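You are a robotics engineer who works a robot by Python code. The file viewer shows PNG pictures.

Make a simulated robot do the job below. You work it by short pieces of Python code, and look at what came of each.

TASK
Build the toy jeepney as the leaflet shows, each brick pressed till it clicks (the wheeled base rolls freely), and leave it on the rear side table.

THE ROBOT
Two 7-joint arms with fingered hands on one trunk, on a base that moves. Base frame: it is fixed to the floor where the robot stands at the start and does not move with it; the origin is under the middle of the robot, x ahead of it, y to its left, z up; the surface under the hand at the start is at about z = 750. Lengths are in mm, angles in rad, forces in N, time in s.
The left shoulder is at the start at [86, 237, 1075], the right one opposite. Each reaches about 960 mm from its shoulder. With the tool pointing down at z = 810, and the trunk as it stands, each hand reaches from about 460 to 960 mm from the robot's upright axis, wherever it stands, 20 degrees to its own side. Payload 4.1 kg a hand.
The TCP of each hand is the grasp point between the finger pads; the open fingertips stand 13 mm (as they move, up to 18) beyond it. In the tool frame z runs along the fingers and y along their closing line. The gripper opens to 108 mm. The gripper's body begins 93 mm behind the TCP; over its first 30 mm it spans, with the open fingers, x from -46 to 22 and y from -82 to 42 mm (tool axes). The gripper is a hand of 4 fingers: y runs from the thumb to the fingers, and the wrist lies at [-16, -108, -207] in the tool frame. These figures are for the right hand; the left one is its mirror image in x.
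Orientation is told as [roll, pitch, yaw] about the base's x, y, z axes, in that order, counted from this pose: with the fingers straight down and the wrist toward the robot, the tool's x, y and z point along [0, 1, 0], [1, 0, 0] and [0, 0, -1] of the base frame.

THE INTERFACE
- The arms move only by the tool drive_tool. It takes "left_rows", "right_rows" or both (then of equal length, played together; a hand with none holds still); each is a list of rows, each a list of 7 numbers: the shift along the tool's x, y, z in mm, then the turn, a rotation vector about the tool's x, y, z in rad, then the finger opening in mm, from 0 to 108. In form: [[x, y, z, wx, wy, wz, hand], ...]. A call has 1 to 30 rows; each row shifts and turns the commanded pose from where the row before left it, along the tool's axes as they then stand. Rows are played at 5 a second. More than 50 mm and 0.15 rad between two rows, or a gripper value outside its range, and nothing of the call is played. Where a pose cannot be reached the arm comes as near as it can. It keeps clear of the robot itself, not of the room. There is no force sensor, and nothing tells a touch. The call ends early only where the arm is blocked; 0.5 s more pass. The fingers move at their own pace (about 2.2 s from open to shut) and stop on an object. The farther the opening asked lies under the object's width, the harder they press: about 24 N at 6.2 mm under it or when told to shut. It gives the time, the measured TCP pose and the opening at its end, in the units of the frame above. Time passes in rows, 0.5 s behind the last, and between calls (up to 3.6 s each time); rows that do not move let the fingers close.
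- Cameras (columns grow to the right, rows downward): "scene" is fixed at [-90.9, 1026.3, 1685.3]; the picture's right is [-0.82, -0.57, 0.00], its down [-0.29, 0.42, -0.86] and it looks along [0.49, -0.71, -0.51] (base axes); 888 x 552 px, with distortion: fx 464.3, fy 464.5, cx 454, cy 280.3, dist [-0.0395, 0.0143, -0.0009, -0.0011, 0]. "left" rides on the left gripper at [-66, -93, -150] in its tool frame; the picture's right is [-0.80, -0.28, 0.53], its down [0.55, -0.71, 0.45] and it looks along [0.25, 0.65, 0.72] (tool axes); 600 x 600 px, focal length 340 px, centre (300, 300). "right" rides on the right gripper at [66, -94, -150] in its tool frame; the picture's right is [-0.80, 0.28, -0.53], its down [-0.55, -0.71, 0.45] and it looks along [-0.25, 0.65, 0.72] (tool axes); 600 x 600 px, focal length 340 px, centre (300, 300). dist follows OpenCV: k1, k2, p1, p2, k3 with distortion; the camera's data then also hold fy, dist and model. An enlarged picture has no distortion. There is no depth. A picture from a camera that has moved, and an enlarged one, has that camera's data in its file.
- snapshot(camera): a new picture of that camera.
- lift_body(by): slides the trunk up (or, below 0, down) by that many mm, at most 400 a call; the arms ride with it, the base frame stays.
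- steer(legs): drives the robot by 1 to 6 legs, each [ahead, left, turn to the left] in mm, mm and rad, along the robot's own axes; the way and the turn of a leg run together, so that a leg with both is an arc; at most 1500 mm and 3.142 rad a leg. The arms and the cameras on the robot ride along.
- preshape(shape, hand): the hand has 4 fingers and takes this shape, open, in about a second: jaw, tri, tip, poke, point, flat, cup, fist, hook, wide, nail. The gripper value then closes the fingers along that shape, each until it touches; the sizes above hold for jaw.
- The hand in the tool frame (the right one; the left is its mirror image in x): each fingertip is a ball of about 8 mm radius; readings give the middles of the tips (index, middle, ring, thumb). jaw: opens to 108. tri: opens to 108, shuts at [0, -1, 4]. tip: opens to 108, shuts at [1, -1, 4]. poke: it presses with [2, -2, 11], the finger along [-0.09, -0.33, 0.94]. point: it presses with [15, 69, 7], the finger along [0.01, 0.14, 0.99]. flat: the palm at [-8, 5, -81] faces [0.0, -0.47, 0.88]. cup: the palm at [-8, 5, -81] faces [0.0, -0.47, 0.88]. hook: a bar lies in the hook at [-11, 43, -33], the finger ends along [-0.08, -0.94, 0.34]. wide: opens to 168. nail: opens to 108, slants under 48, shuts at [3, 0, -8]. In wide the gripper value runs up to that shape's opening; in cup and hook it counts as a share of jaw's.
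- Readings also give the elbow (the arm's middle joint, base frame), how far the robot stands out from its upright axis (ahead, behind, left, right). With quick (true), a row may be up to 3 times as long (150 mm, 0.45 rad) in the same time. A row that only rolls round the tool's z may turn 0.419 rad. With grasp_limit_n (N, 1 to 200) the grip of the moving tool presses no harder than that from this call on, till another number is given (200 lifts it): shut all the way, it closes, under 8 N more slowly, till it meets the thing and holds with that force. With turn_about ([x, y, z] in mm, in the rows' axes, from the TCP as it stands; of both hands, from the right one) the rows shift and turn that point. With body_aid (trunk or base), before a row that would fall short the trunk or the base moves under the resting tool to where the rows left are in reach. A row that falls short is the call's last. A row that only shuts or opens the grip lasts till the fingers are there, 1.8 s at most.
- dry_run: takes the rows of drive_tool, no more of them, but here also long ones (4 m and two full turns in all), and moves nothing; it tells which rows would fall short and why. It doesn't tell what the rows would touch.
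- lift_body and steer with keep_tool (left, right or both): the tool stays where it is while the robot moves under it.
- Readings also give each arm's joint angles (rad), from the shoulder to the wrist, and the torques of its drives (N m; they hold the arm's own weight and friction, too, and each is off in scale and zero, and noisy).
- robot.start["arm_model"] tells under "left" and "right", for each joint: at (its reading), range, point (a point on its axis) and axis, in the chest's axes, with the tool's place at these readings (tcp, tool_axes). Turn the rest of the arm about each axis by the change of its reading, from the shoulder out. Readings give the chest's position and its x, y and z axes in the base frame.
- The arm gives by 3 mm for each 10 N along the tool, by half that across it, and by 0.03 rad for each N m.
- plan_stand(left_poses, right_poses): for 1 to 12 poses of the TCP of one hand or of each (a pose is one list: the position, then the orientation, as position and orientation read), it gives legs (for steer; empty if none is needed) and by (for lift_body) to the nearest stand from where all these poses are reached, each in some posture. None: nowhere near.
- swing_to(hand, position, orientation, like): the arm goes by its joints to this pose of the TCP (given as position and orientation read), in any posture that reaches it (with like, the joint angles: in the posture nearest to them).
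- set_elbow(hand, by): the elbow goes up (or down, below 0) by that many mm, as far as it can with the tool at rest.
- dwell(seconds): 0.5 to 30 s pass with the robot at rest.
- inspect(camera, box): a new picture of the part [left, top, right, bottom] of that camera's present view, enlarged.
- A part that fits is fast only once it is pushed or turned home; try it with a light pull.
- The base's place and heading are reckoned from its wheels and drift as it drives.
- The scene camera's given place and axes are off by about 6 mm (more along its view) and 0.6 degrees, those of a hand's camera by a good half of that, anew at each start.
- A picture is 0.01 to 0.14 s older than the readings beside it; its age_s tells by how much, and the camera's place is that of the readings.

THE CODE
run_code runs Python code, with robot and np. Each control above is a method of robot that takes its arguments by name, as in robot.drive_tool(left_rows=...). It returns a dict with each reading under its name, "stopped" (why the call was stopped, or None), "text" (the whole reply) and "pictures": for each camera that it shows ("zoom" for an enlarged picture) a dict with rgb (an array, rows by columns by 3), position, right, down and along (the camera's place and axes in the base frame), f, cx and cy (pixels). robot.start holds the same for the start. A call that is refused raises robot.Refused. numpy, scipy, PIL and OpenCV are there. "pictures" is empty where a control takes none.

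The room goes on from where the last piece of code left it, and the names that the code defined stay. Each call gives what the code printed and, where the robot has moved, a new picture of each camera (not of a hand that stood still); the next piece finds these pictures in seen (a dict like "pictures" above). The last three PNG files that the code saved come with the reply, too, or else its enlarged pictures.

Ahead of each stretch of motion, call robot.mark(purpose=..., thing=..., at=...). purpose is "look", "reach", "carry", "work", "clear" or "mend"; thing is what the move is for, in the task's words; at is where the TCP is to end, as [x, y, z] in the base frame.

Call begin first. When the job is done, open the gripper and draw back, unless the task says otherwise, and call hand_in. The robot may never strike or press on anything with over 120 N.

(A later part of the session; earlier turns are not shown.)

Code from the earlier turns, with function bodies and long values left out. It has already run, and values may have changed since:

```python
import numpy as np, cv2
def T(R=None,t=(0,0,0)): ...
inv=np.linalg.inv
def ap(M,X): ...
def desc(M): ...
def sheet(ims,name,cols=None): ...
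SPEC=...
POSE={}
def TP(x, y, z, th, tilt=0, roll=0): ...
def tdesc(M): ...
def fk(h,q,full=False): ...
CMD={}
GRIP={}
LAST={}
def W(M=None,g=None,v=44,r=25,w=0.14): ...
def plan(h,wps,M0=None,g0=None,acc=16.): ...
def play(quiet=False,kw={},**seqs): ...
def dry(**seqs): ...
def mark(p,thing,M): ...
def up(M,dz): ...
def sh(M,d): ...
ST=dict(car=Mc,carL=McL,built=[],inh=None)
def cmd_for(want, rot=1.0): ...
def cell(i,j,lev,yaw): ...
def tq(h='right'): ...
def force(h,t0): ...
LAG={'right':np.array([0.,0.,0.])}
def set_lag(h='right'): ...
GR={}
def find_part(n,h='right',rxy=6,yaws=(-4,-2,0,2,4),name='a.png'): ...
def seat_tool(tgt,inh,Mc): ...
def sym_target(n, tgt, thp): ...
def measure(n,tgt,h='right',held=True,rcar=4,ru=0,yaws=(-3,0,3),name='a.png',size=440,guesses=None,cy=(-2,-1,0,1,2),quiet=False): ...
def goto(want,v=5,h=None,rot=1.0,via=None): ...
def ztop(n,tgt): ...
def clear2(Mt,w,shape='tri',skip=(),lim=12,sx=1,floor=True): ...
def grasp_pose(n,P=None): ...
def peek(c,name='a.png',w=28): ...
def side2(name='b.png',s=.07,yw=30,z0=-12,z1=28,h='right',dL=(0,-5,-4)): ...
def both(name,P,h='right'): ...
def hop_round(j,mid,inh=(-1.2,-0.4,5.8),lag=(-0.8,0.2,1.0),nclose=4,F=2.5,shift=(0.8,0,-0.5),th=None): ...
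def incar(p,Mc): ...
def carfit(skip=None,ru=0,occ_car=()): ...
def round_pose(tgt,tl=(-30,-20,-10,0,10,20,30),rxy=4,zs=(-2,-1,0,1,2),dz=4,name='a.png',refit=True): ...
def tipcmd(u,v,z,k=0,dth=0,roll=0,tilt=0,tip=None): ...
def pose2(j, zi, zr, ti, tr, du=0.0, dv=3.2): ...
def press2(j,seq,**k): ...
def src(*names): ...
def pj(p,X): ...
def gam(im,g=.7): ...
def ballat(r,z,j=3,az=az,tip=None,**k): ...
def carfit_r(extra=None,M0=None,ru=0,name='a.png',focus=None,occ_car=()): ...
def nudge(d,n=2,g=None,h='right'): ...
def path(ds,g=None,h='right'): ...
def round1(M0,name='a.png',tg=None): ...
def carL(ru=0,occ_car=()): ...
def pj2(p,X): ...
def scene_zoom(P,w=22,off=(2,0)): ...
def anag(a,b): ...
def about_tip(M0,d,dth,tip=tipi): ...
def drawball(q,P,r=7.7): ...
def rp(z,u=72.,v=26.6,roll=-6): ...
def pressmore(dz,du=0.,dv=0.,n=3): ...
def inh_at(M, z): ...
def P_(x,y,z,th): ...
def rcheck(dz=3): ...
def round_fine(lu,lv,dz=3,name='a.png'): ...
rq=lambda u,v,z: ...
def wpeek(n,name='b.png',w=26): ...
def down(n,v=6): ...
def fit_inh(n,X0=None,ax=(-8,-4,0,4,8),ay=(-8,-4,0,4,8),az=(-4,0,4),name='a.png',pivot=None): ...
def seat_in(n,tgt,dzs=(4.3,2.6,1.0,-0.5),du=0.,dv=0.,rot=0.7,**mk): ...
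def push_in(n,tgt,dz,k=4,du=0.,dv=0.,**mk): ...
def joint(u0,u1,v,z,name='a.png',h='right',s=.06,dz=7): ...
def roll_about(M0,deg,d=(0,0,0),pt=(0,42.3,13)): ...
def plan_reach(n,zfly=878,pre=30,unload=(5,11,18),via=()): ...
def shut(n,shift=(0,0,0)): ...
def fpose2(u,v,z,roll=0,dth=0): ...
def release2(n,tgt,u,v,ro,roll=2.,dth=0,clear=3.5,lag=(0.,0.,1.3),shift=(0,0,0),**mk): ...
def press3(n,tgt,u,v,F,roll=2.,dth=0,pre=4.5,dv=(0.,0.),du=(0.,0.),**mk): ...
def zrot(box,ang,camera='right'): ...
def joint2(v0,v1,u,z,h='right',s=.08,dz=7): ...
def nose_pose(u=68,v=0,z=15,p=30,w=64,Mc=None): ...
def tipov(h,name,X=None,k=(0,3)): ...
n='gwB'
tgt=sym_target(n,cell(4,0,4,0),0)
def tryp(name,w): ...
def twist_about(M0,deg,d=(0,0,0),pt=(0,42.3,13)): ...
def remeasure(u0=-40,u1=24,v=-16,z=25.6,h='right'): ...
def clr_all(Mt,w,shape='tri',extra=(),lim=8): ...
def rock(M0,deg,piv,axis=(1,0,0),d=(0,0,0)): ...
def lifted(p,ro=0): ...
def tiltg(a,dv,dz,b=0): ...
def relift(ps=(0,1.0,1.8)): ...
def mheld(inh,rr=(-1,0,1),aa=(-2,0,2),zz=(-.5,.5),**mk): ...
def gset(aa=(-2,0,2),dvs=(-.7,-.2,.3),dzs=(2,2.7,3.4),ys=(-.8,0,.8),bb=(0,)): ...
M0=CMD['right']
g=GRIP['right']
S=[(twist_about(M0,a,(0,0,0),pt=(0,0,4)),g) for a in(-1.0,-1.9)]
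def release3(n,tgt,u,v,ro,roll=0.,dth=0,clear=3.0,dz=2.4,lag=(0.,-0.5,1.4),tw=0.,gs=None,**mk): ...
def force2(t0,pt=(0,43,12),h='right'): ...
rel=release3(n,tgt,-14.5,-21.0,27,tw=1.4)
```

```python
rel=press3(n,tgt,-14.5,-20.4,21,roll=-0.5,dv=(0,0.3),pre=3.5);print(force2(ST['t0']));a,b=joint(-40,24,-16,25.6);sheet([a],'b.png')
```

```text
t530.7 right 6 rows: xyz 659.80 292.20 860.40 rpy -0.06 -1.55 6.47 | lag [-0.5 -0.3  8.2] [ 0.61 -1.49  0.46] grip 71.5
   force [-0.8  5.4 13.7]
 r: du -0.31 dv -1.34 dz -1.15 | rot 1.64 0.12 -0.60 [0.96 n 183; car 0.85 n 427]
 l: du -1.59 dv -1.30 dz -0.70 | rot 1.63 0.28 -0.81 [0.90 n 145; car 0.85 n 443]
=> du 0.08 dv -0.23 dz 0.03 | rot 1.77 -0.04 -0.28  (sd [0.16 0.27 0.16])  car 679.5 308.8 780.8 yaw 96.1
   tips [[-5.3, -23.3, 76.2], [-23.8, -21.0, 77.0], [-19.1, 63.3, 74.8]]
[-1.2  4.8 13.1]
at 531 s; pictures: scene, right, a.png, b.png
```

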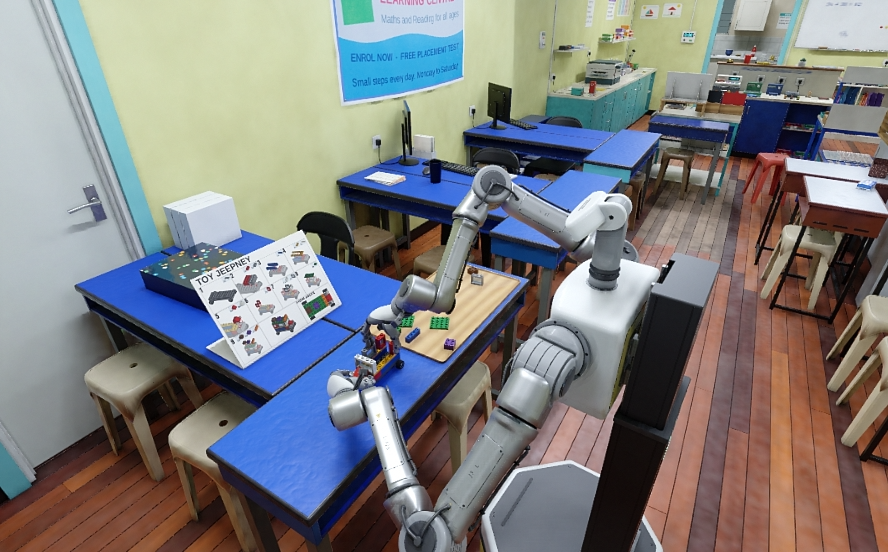

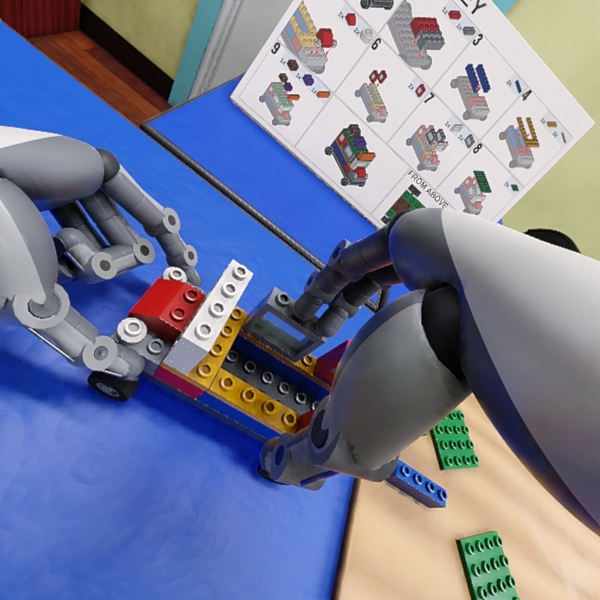

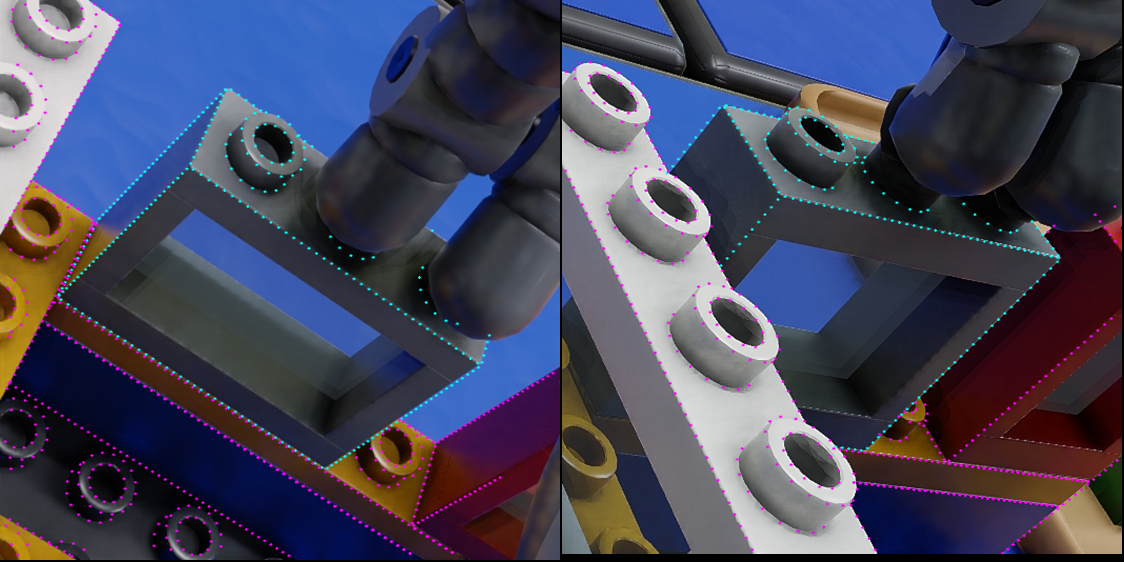

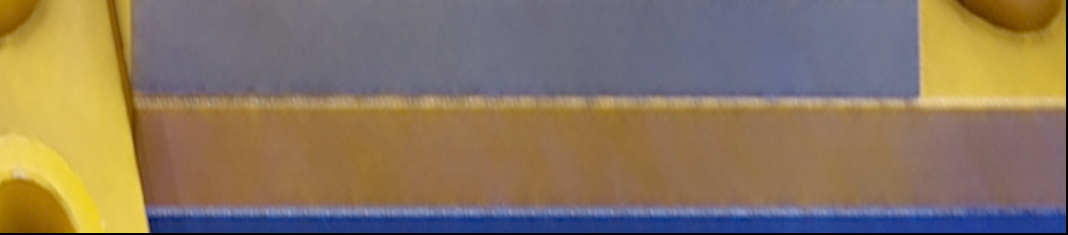

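```python
path([(0,1.2,-0.5),(0,0.8,-2),(0,0.2,-2.5)]);print(force('right',ST['t0']),force2(ST['t0']));rel=remeasure()
```

```text
t531.9 right 3 rows: xyz 657.90 292.60 861.60 rpy -0.11 -2.41 6.36 | lag [-0.2  0.4 14.4] [ 0.64 -2.35  0.35] grip 72.4
[-3.2  4.4 23.6] [-4.1  3.8 22.7]
 r: du -0.29 dv -1.41 dz -1.31 | rot 0.08 0.14 -0.50 [0.96 n 182; car 0.85 n 417]
 l: du -1.47 dv -1.27 dz -0.87 | rot 0.14 0.29 -0.68 [0.91 n 146; car 0.85 n 443]
=> du 0.10 dv -0.29 dz -0.19 | rot 0.25 -0.02 -0.18  (sd [0.16 0.28 0.16])  car 680.3 308.9 780.6 yaw 96.1
   tips [[-5.0, -21.9, 76.4], [-22.8, -20.8, 77.1], [-18.8, 64.7, 73.6]]
at 532 s; pictures: scene, a.png, b.png
```

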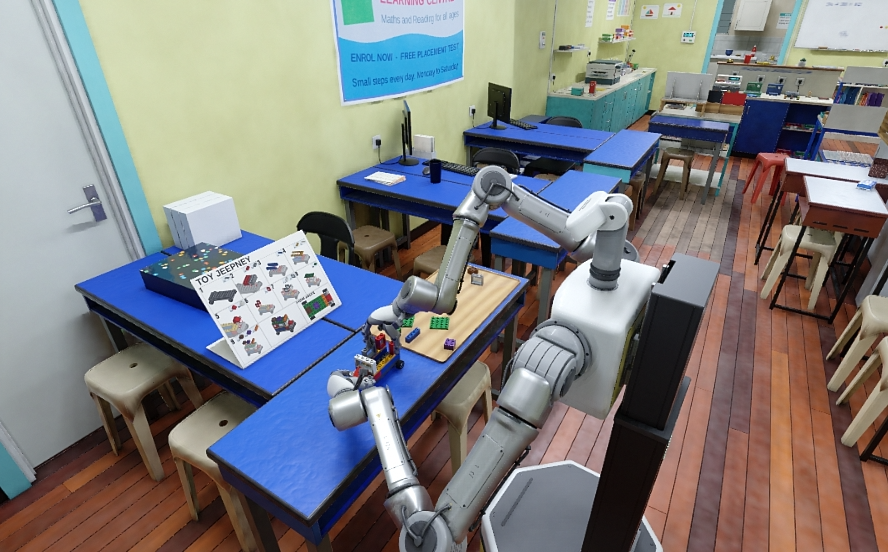

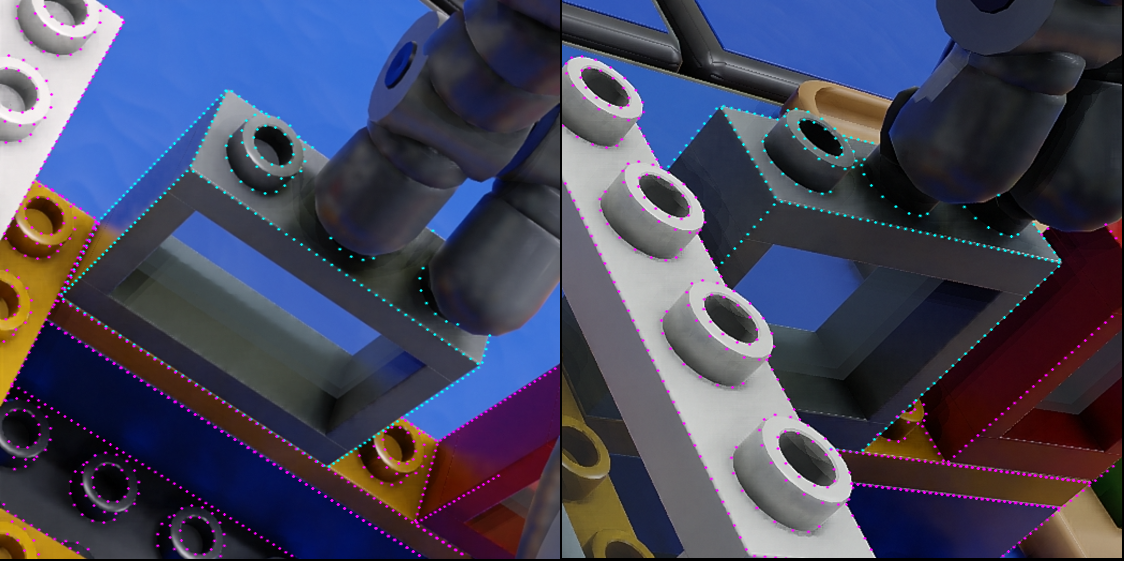

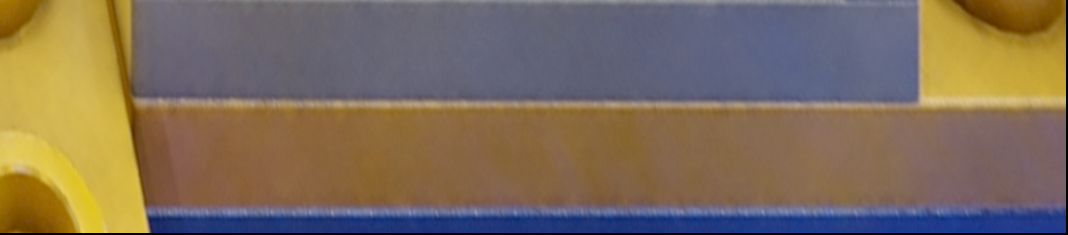

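```python
def edge_profile(im,y0,r=12,step=40):
    g=im.astype(float);out=[]
    for x in range(10,g.shape[1]-step,step):
        c=g[y0-r:y0+r,x:x+step].mean(1);d=np.abs(np.diff(c,axis=0)).sum(1);k=d.argmax();w=d[max(0,k-2):k+3];out.append(y0-r+max(0,k-2)+(w*np.arange(len(w))).sum()/w.sum())
    return np.round(out,1)
a1,r1=joint(-84,-44,32,25.6,h='left',s=.04,dz=9)
a2,r2=joint(12,52,32,25.6,h='left',s=.04,dz=9)
a3,r3=joint(12,52,32,25.6,h='right',s=.04,dz=9)
sheet([a1,a2,a3],'a.png',cols=1)
```

```text
at 532 s; pictures: a.png
```

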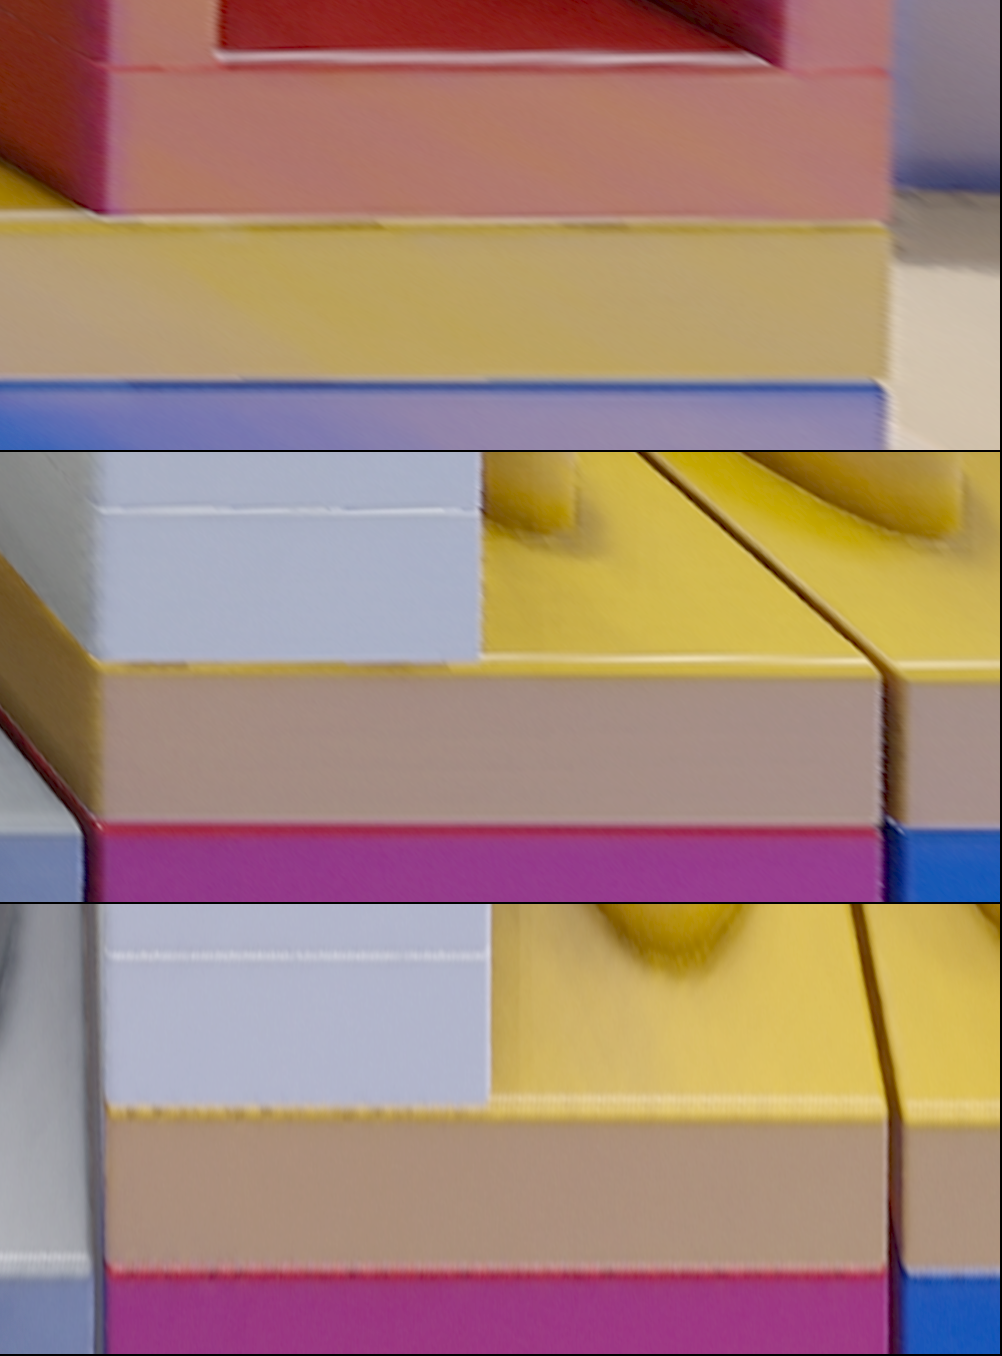

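```python
mark('clear','grey window',up(CMD['right'],19))
path([(0,0,3),(0,0,3),(0,-.2,3),(0,-.2,3),(0,-.2,3),(0,0,4)]);print(force('right',ST['t0']));rel=remeasure()
```

```text
t533.6 right 6 rows: xyz 657.40 290.10 868.40 rpy -0.46 -0.06 6.36 | lag [-1.4 -2.2  2.2] [ 0.05 -0.05  0.34] grip 72.3
[ 0.3  0.6 -0.1]
 r: du -0.34 dv -1.33 dz -1.44 | rot 0.10 0.06 -0.49 [0.94 n 194; car 0.83 n 458]
 l: du -1.39 dv -1.15 dz -0.72 | rot 0.11 0.17 -0.60 [0.90 n 170; car 0.84 n 444]
=> du 0.06 dv -0.22 dz -0.11 | rot 0.21 -0.09 -0.16  (sd [0.16 0.26 0.14])  car 679.5 310.0 781.7 yaw 95.9
   tips [[-6.3, -18.5, 82.5], [-23.1, -20.4, 81.5], [-20.5, 66.2, 83.2]]
at 534 s; pictures: scene, right, a.png, b.png
```

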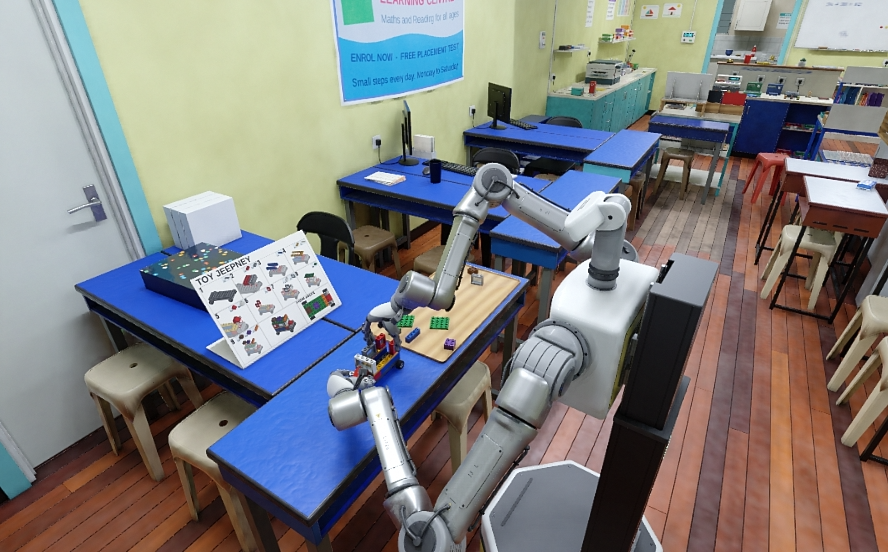

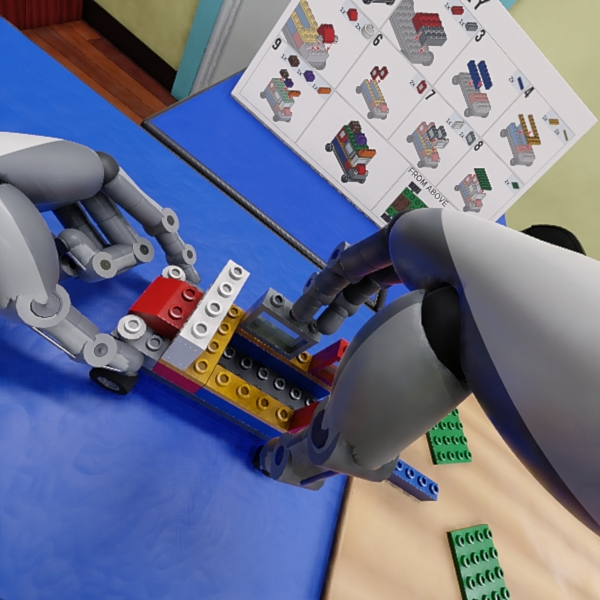

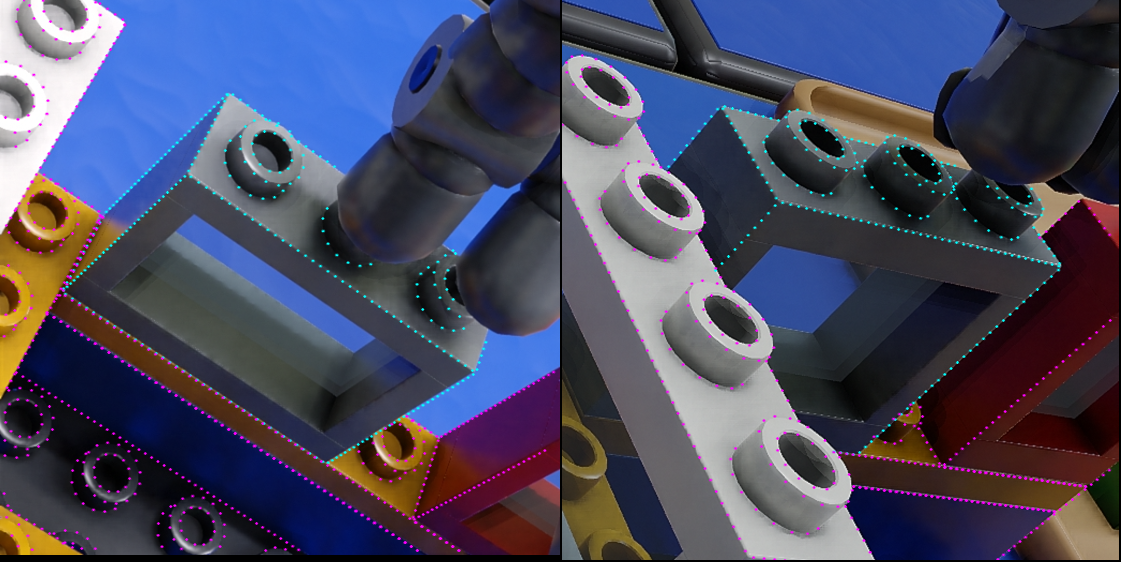

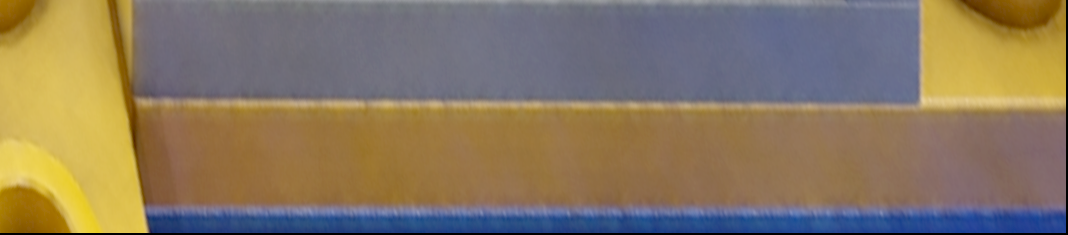

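```python
ST['built'].append(('gwB',tgt.copy()))
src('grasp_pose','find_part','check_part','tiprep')
n='gwA';print(desc(POSE[n]),SPEC[n]);GR[n]=dict(GR['gwB']);GR[n]['th']=103
Mg=grasp_pose(n);print(tdesc(Mg),clear2(Mg,27,skip=(n,)))
print(tdesc(CMD['right']))
```

```text
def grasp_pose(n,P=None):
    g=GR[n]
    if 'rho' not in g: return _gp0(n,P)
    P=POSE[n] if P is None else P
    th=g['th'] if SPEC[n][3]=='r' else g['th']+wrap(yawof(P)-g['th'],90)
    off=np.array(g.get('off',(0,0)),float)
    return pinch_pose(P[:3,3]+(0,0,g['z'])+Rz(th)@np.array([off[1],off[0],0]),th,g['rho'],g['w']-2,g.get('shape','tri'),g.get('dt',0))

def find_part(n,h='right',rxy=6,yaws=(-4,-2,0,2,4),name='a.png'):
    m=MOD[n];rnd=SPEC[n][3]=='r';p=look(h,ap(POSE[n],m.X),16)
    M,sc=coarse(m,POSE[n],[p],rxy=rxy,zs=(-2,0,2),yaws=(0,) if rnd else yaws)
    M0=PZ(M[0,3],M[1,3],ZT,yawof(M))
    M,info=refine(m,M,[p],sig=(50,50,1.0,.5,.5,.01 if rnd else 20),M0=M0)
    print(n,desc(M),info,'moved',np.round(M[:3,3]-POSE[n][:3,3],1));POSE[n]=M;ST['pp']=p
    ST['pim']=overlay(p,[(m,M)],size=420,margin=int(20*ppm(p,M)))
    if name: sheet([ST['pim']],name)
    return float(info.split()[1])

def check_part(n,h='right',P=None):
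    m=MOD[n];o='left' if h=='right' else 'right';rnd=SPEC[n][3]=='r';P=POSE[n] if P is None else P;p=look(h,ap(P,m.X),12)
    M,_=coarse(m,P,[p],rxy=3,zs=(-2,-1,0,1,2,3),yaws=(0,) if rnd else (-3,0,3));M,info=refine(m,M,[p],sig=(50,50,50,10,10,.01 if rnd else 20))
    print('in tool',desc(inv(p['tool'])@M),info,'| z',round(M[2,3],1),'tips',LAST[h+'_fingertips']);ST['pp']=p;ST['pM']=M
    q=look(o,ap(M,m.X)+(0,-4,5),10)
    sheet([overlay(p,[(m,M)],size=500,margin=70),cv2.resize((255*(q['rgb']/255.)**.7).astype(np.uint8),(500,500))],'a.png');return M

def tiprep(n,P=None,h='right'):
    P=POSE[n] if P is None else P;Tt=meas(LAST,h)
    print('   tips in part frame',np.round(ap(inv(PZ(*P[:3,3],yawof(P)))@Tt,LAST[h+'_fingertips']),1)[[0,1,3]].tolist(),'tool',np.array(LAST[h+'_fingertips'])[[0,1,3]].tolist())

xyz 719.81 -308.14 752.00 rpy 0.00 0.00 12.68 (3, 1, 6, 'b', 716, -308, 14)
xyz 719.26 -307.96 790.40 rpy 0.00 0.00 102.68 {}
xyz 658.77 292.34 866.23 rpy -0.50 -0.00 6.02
at 534 s; pictures: none, as the robot has not moved
```

```python
s,Mg=plan_reach(n,zfly=892,unload=(),via=[W(TP(700,120,892,20),50,r=40)])
print(len(s),dry(right=s)[:300])
```

```text
19 every row is in reach
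right fingertips at the last pose, as now bent (base frame): [[702.0, -270.0, 819.0], [719.0, -264.0, 818.0], [748.0, -310.0, 883.0], [735.0, -350.0, 820.0]]
at 534 s; pictures: scene
```

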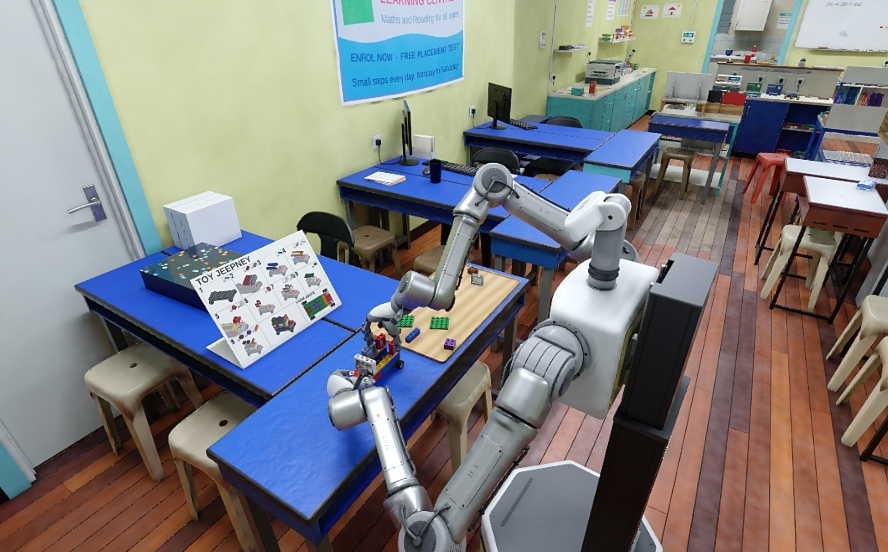

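```python
mark('reach','grey window',Mg);play(right=s);print(find_part(n,rxy=8))
```

```text
t539.1 right 19 rows: xyz 719.80 -307.20 823.80 rpy 0.06 0.17 103.02 | lag [0.5 0.8 3.4] [-0.18  0.02  0.34] grip 25.6
gwA xyz 720.42 -306.76 752.23 rpy -0.06 0.01 13.08 inl 0.93 n 227 med 0.04 moved [0.6 1.4 0.2]
0.93
at 539 s; pictures: scene, right, a.png
```

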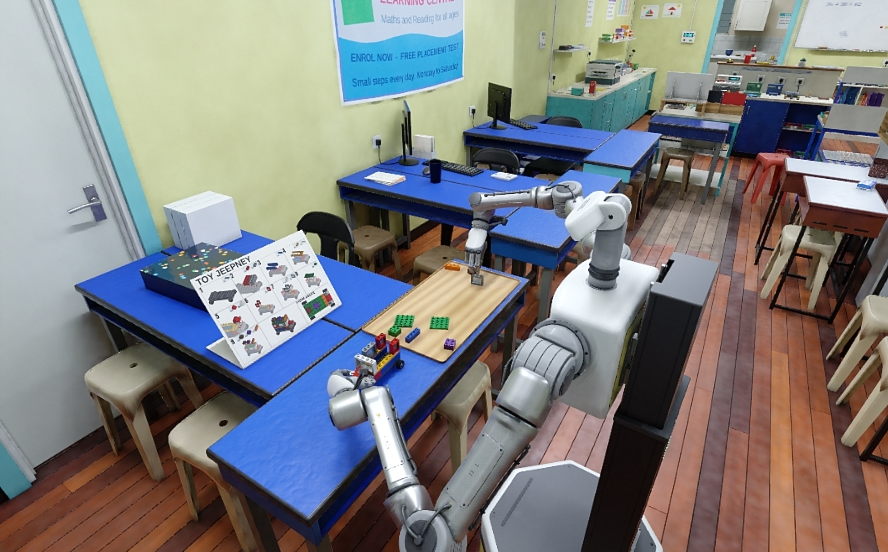

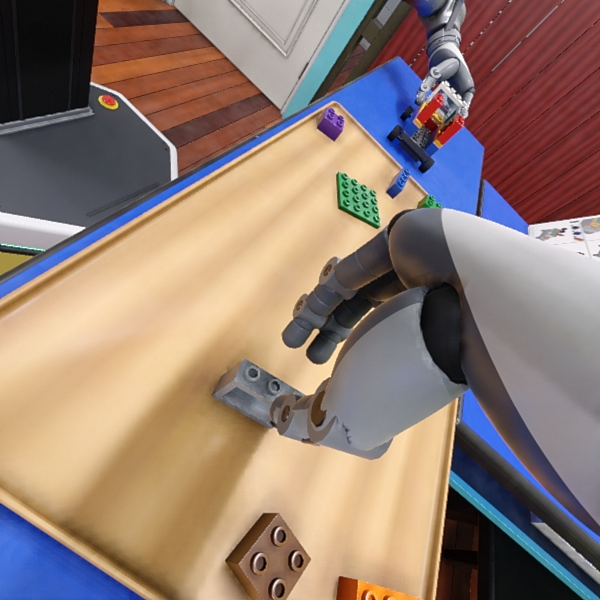

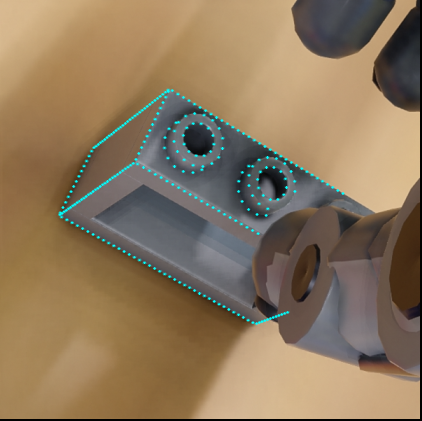

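```python
M=down(n)
```

```text
[]
t540.5 right 4 rows: xyz 720.60 -309.70 789.10 rpy 0.06 0.17 102.90 | lag [ 1.3 -0.2  1.8] [-0.35 -0.02  0.07] grip 25.6
[ 0.4 -0.1  0.9]
in tool xyz -0.10 1.32 37.11 rpy -179.84 0.10 179.98 inl 0.96 n 209 med 0.05 | z 753.0 tips [[7.6, 20.9, 3.7], [-9.1, 20.4, 5.2], [-26.9, -7.8, -59.9], [-1.1, -21.7, 2.7]]
   tips in part frame [[-7.7, 17.4, 32.3], [9.0, 16.9, 30.8], [0.9, -25.2, 33.5]] tool [[7.6, 20.9, 3.7], [-9.1, 20.4, 5.2], [-1.1, -21.7, 2.7]]
at 541 s; pictures: scene, right, a.png
```

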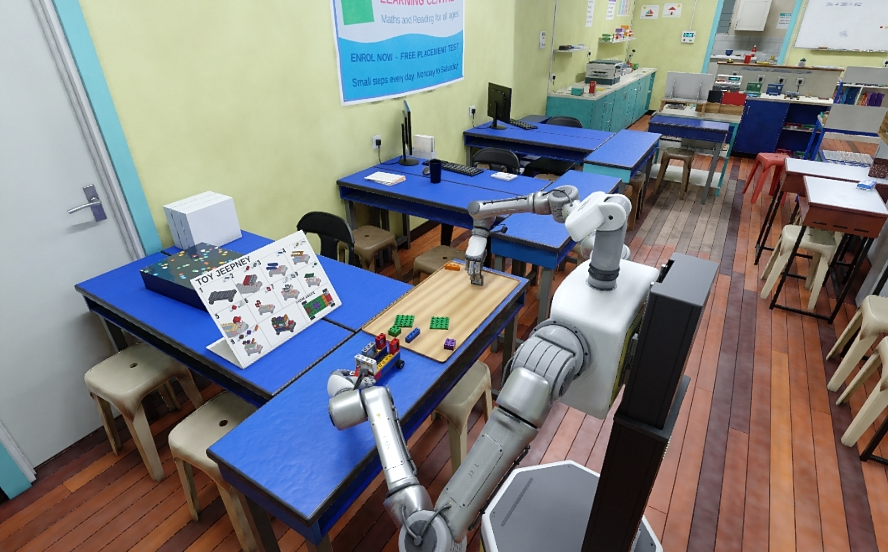

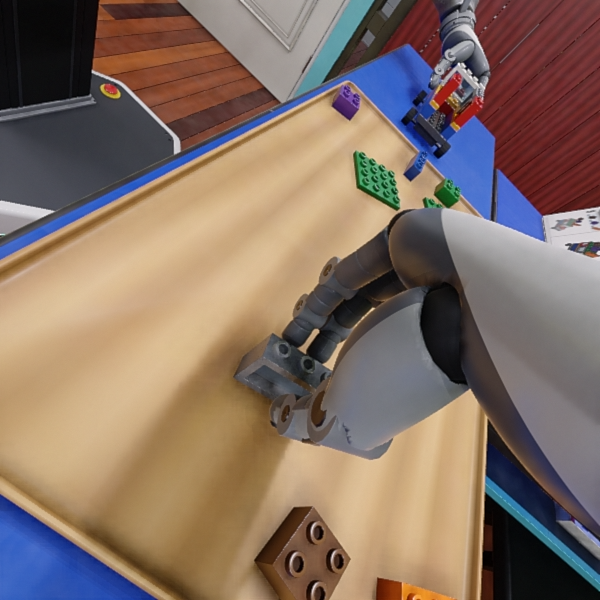

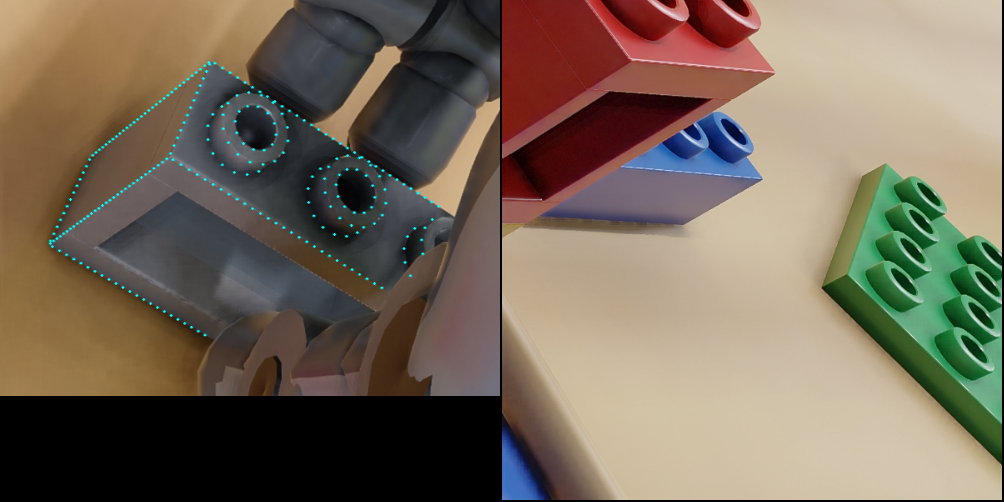

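```python
r=shut(n,shift=(0,1.6,-1.3));print(desc(ST['inh']),LAST['right_fingertips'])
```

```text
t542.6 right 5 rows: xyz 720.70 -309.20 790.70 rpy 0.06 0.17 103.02 | lag [ 1.7 -1.3  2.1] [-0.35 -0.02  0.18] grip 14.5
in tool xyz 0.01 -0.43 38.27 rpy 176.80 0.31 -176.28 inl 0.93 n 194 med 0.04
   tips in part [[-9.5, 13.7, 35.6], [9.6, 12.3, 35.9], [0.1, -13.9, 35.7]]
xyz 0.01 -0.43 38.27 rpy 176.80 0.31 -176.28 [[8.7, 15.8, 3.5], [-10.3, 13.2, 3.1], [-27.4, -6.7, -70.4], [0.9, -12.3, 1.9]]
at 543 s; pictures: scene, right, b.png
```

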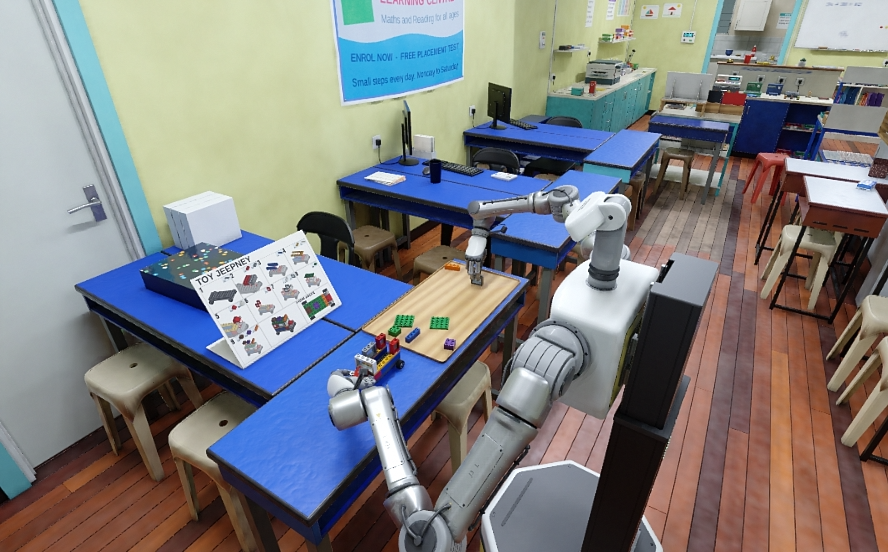

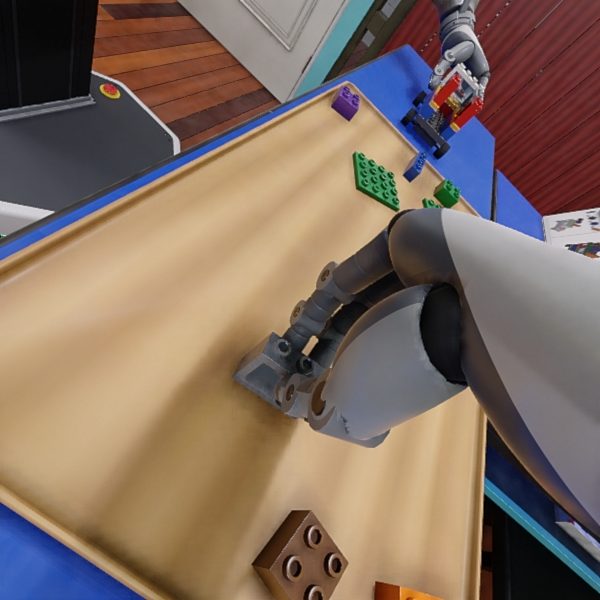

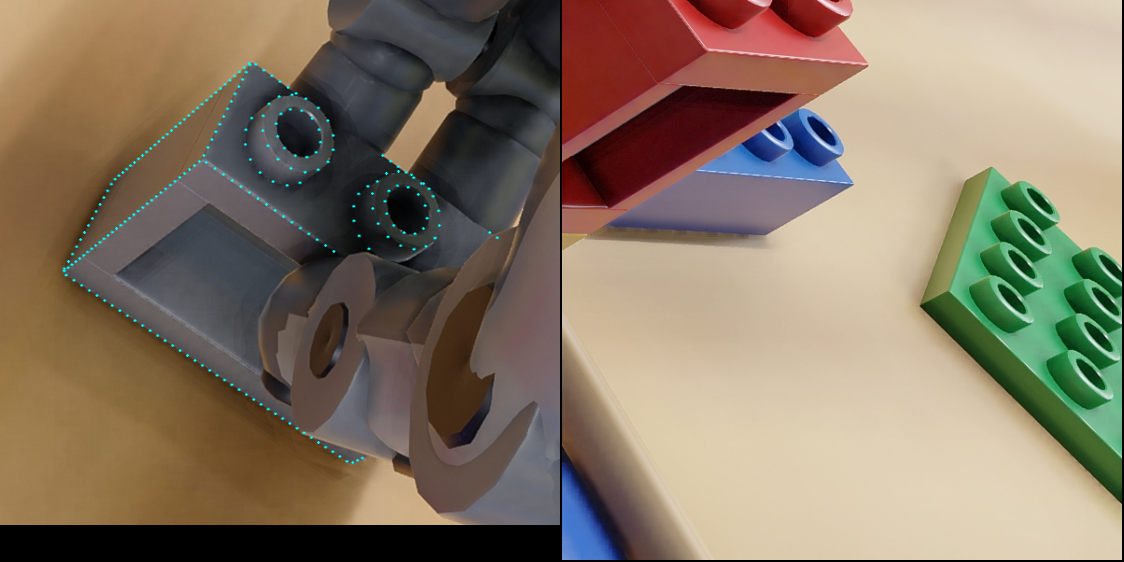

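```python
def carry2(n,tg,via,zfly,hover=9,thp=0,off=(0,0),vlift=26,**mk):
    g=GR[n];tgt=sym_target(n,tg,thp);ST['tgt']=tgt;Mh=seat_tool(sh(tgt,(*off,hover)),ST['inh'],ST['car']);Mh=sh(Mh,-np.array([-.5,-.8,1.8]))
    M0=CMD['right'];mark('carry',g['name'],Mh)
    s=plan('right',[W(up(M0,min(zfly-M0[2,3],60)),r=25,v=vlift)]+[W(M_,r=40) for M_ in via]+[W(up(Mh,zfly-Mh[2,3]),r=12),W(Mh,v=12)])
    d=dry(right=s);print(len(s),d[:22],tdesc(Mh),clr_all(Mh,g['w']+11))
    if not d.startswith('every'): print(d);raise RuntimeError('reach')
    play(right=s);ST['h']='right';return tgt
tgt=carry2(n,cell(4,3,4,0),[TP(680,120,900,20)],902)
rel=measure(n,tgt,size=560);set_lag()
```

```text
22 every row is in reach
 xyz 655.31 300.03 852.71 rpy 0.11 -3.21 9.64 {}
t548.5 right 22 rows: xyz 653.80 299.00 853.90 rpy 0.29 -3.09 9.97 | lag [-1.5 -1.   1.2] [0.16 0.15 0.34] grip 15.1
 r: du 2.98 dv 1.79 dz 9.72 | rot -0.09 -0.89 2.40 [0.98 n 191; car 0.84 n 465]
 l: du 2.63 dv 2.09 dz 10.07 | rot -0.02 -0.90 2.56 [0.98 n 203; car 0.86 n 334]
=> du 3.12 dv 2.21 dz 10.36 | rot -0.18 -0.88 2.55  (sd [0.13 0.1  0.14])  car 680.1 308.1 782.1 yaw 96.0
   in hand xyz 1.00 -1.98 36.48 rpy 176.87 -0.46 -178.33
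at 548 s; pictures: scene, right, a.png
```

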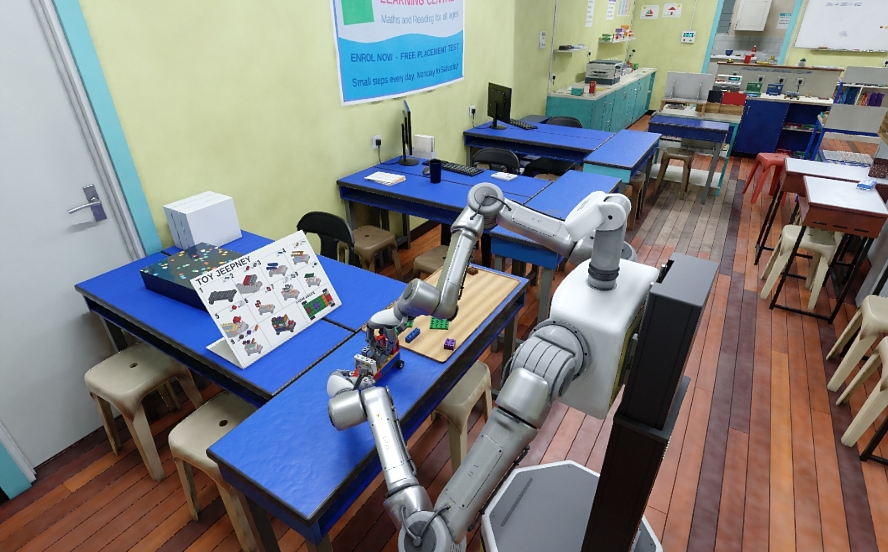

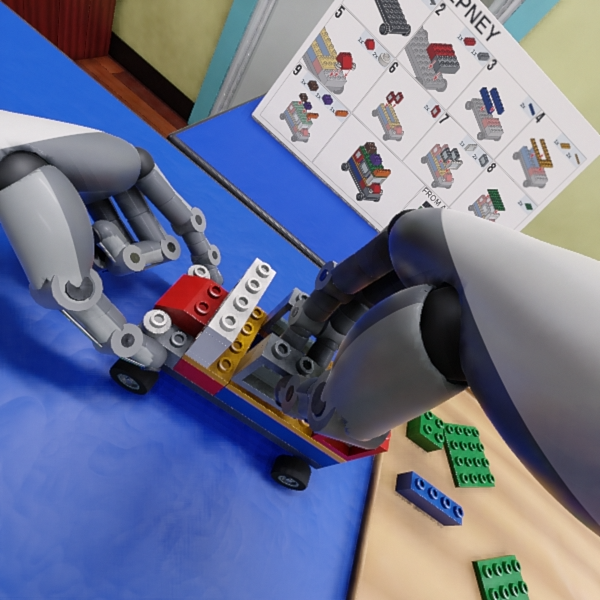

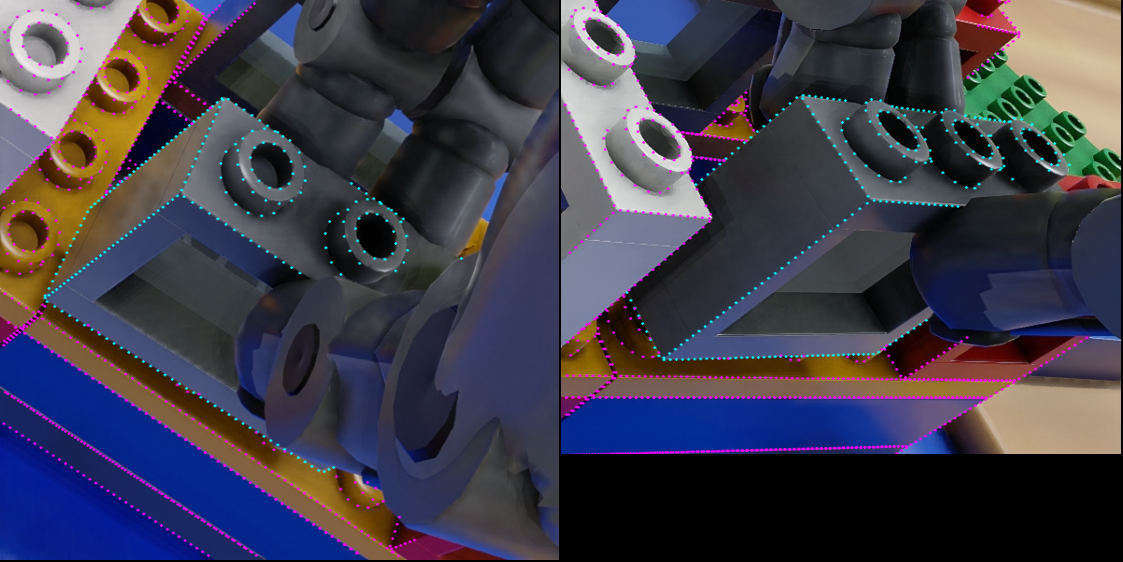

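```python
mark('carry','grey window',cmd_for(up(tgt,3.6)))
goto(sh(tgt,(0.3,0.2,5.6)),v=6);rel=mheld(ST['inh']);set_lag()
```

```text
t549.4 right 2 rows: xyz 657.30 297.10 850.00 rpy -0.86 -2.92 7.22 | lag [-0.3 -0.9  2. ] [-0.1   0.07  0.07] grip 14.5
 r: du -0.13 dv -0.79 dz 5.15 | rot -0.77 0.64 -0.41 [0.96 n 193; car 0.87 n 420]
 l: du -0.28 dv -0.52 dz 5.50 | rot -0.74 0.51 -0.16 [0.96 n 198; car 0.86 n 305]
=> du 0.04 dv -0.42 dz 5.75 | rot -0.87 0.61 -0.23  (sd [0.13 0.11 0.16])  car 680.3 308.9 781.4 yaw 96.0
   tips [[2.3, 10.1, 65.9], [-17.1, 9.3, 64.8], [-7.7, 36.1, 65.3]]
   in hand xyz 0.89 -1.69 36.54 rpy 177.61 -0.23 -178.42
at 549 s; pictures: scene, right, a.png
```

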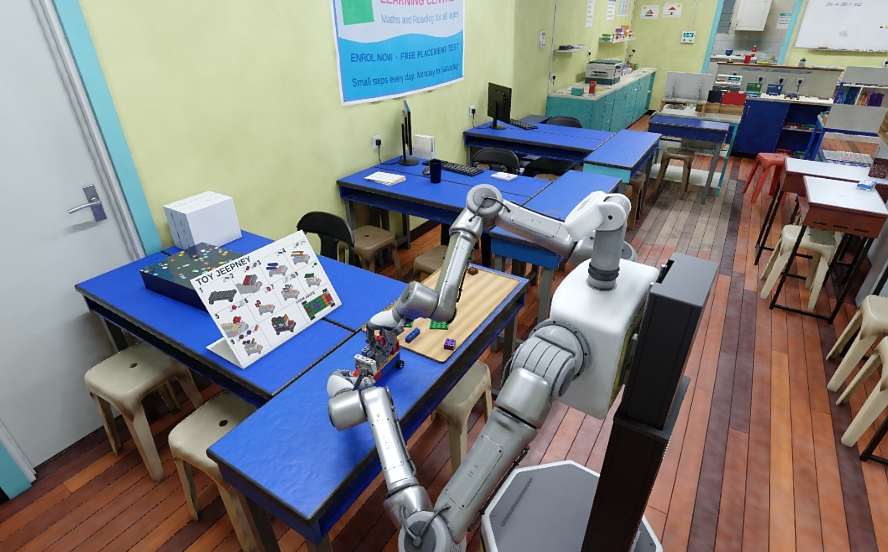

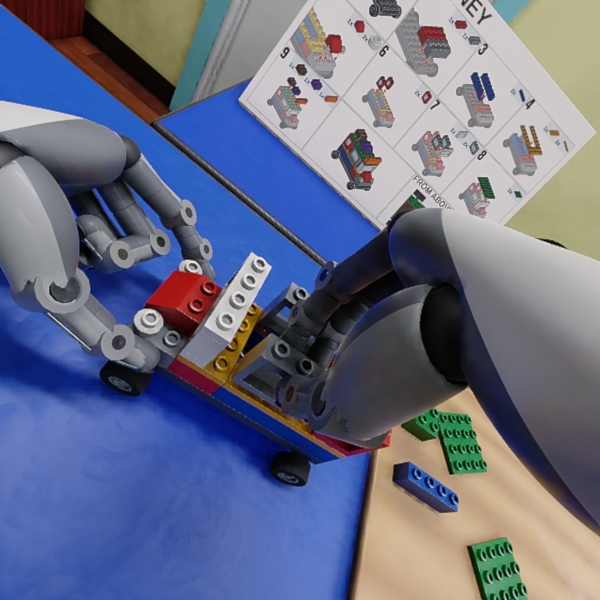

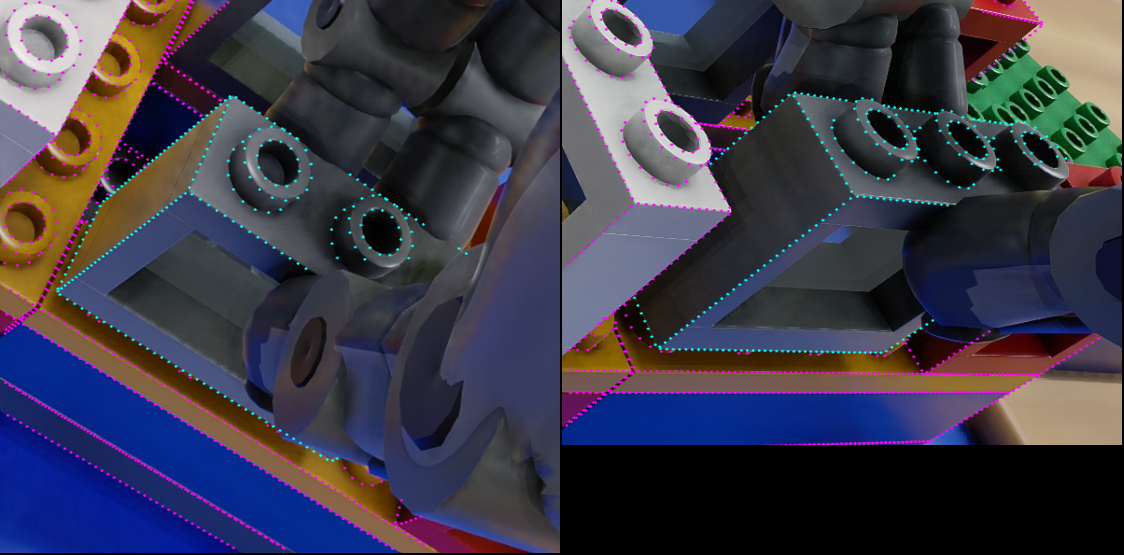

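```python
S=[(cmd_for(sh(tgt,(0,0.05,z)),0.6),GRIP['right']) for z in(4.4,3.4,2.2,0.8,-0.4)];mark('work','grey window',S[-1][0]);ST['t0']=tq().copy()
play(right=S);print('   force',force('right',ST['t0']))
rel=measure(n,tgt,held=False,guesses=gset(dvs=(-1,-.3,.4),dzs=(2.5,3.1,4.)),size=560);ST['inh']=inv(ST['tool'])@ST['Mc']@rel;print('   in hand',desc(ST['inh']))
```

```text
t550.9 right 5 rows: xyz 656.90 296.40 845.90 rpy -0.46 -2.81 7.16 | lag [-0.6 -1.3  4.1] [-0.03 -0.33 -0.1 ] grip 14.1
   force [2.7 3.1 4.1]
 r: du -0.58 dv -1.08 dz 3.66 | rot -0.28 0.05 -0.76 [0.98 n 201; car 0.87 n 410]
 l: du -0.87 dv -0.88 dz 3.88 | rot -0.18 -0.02 -0.55 [0.96 n 203; car 0.84 n 307]
=> du -0.44 dv -0.76 dz 4.16 | rot -0.35 0.03 -0.60  (sd [0.13 0.11 0.16])  car 679.5 307.6 781.6 yaw 96.1
   tips [[0.0, 8.7, 63.1], [-17.8, 8.9, 62.7], [-8.3, 35.7, 63.3]]
   in hand xyz 0.78 -1.76 36.13 rpy 177.15 -0.31 -178.25
at 551 s; pictures: scene, a.png
```

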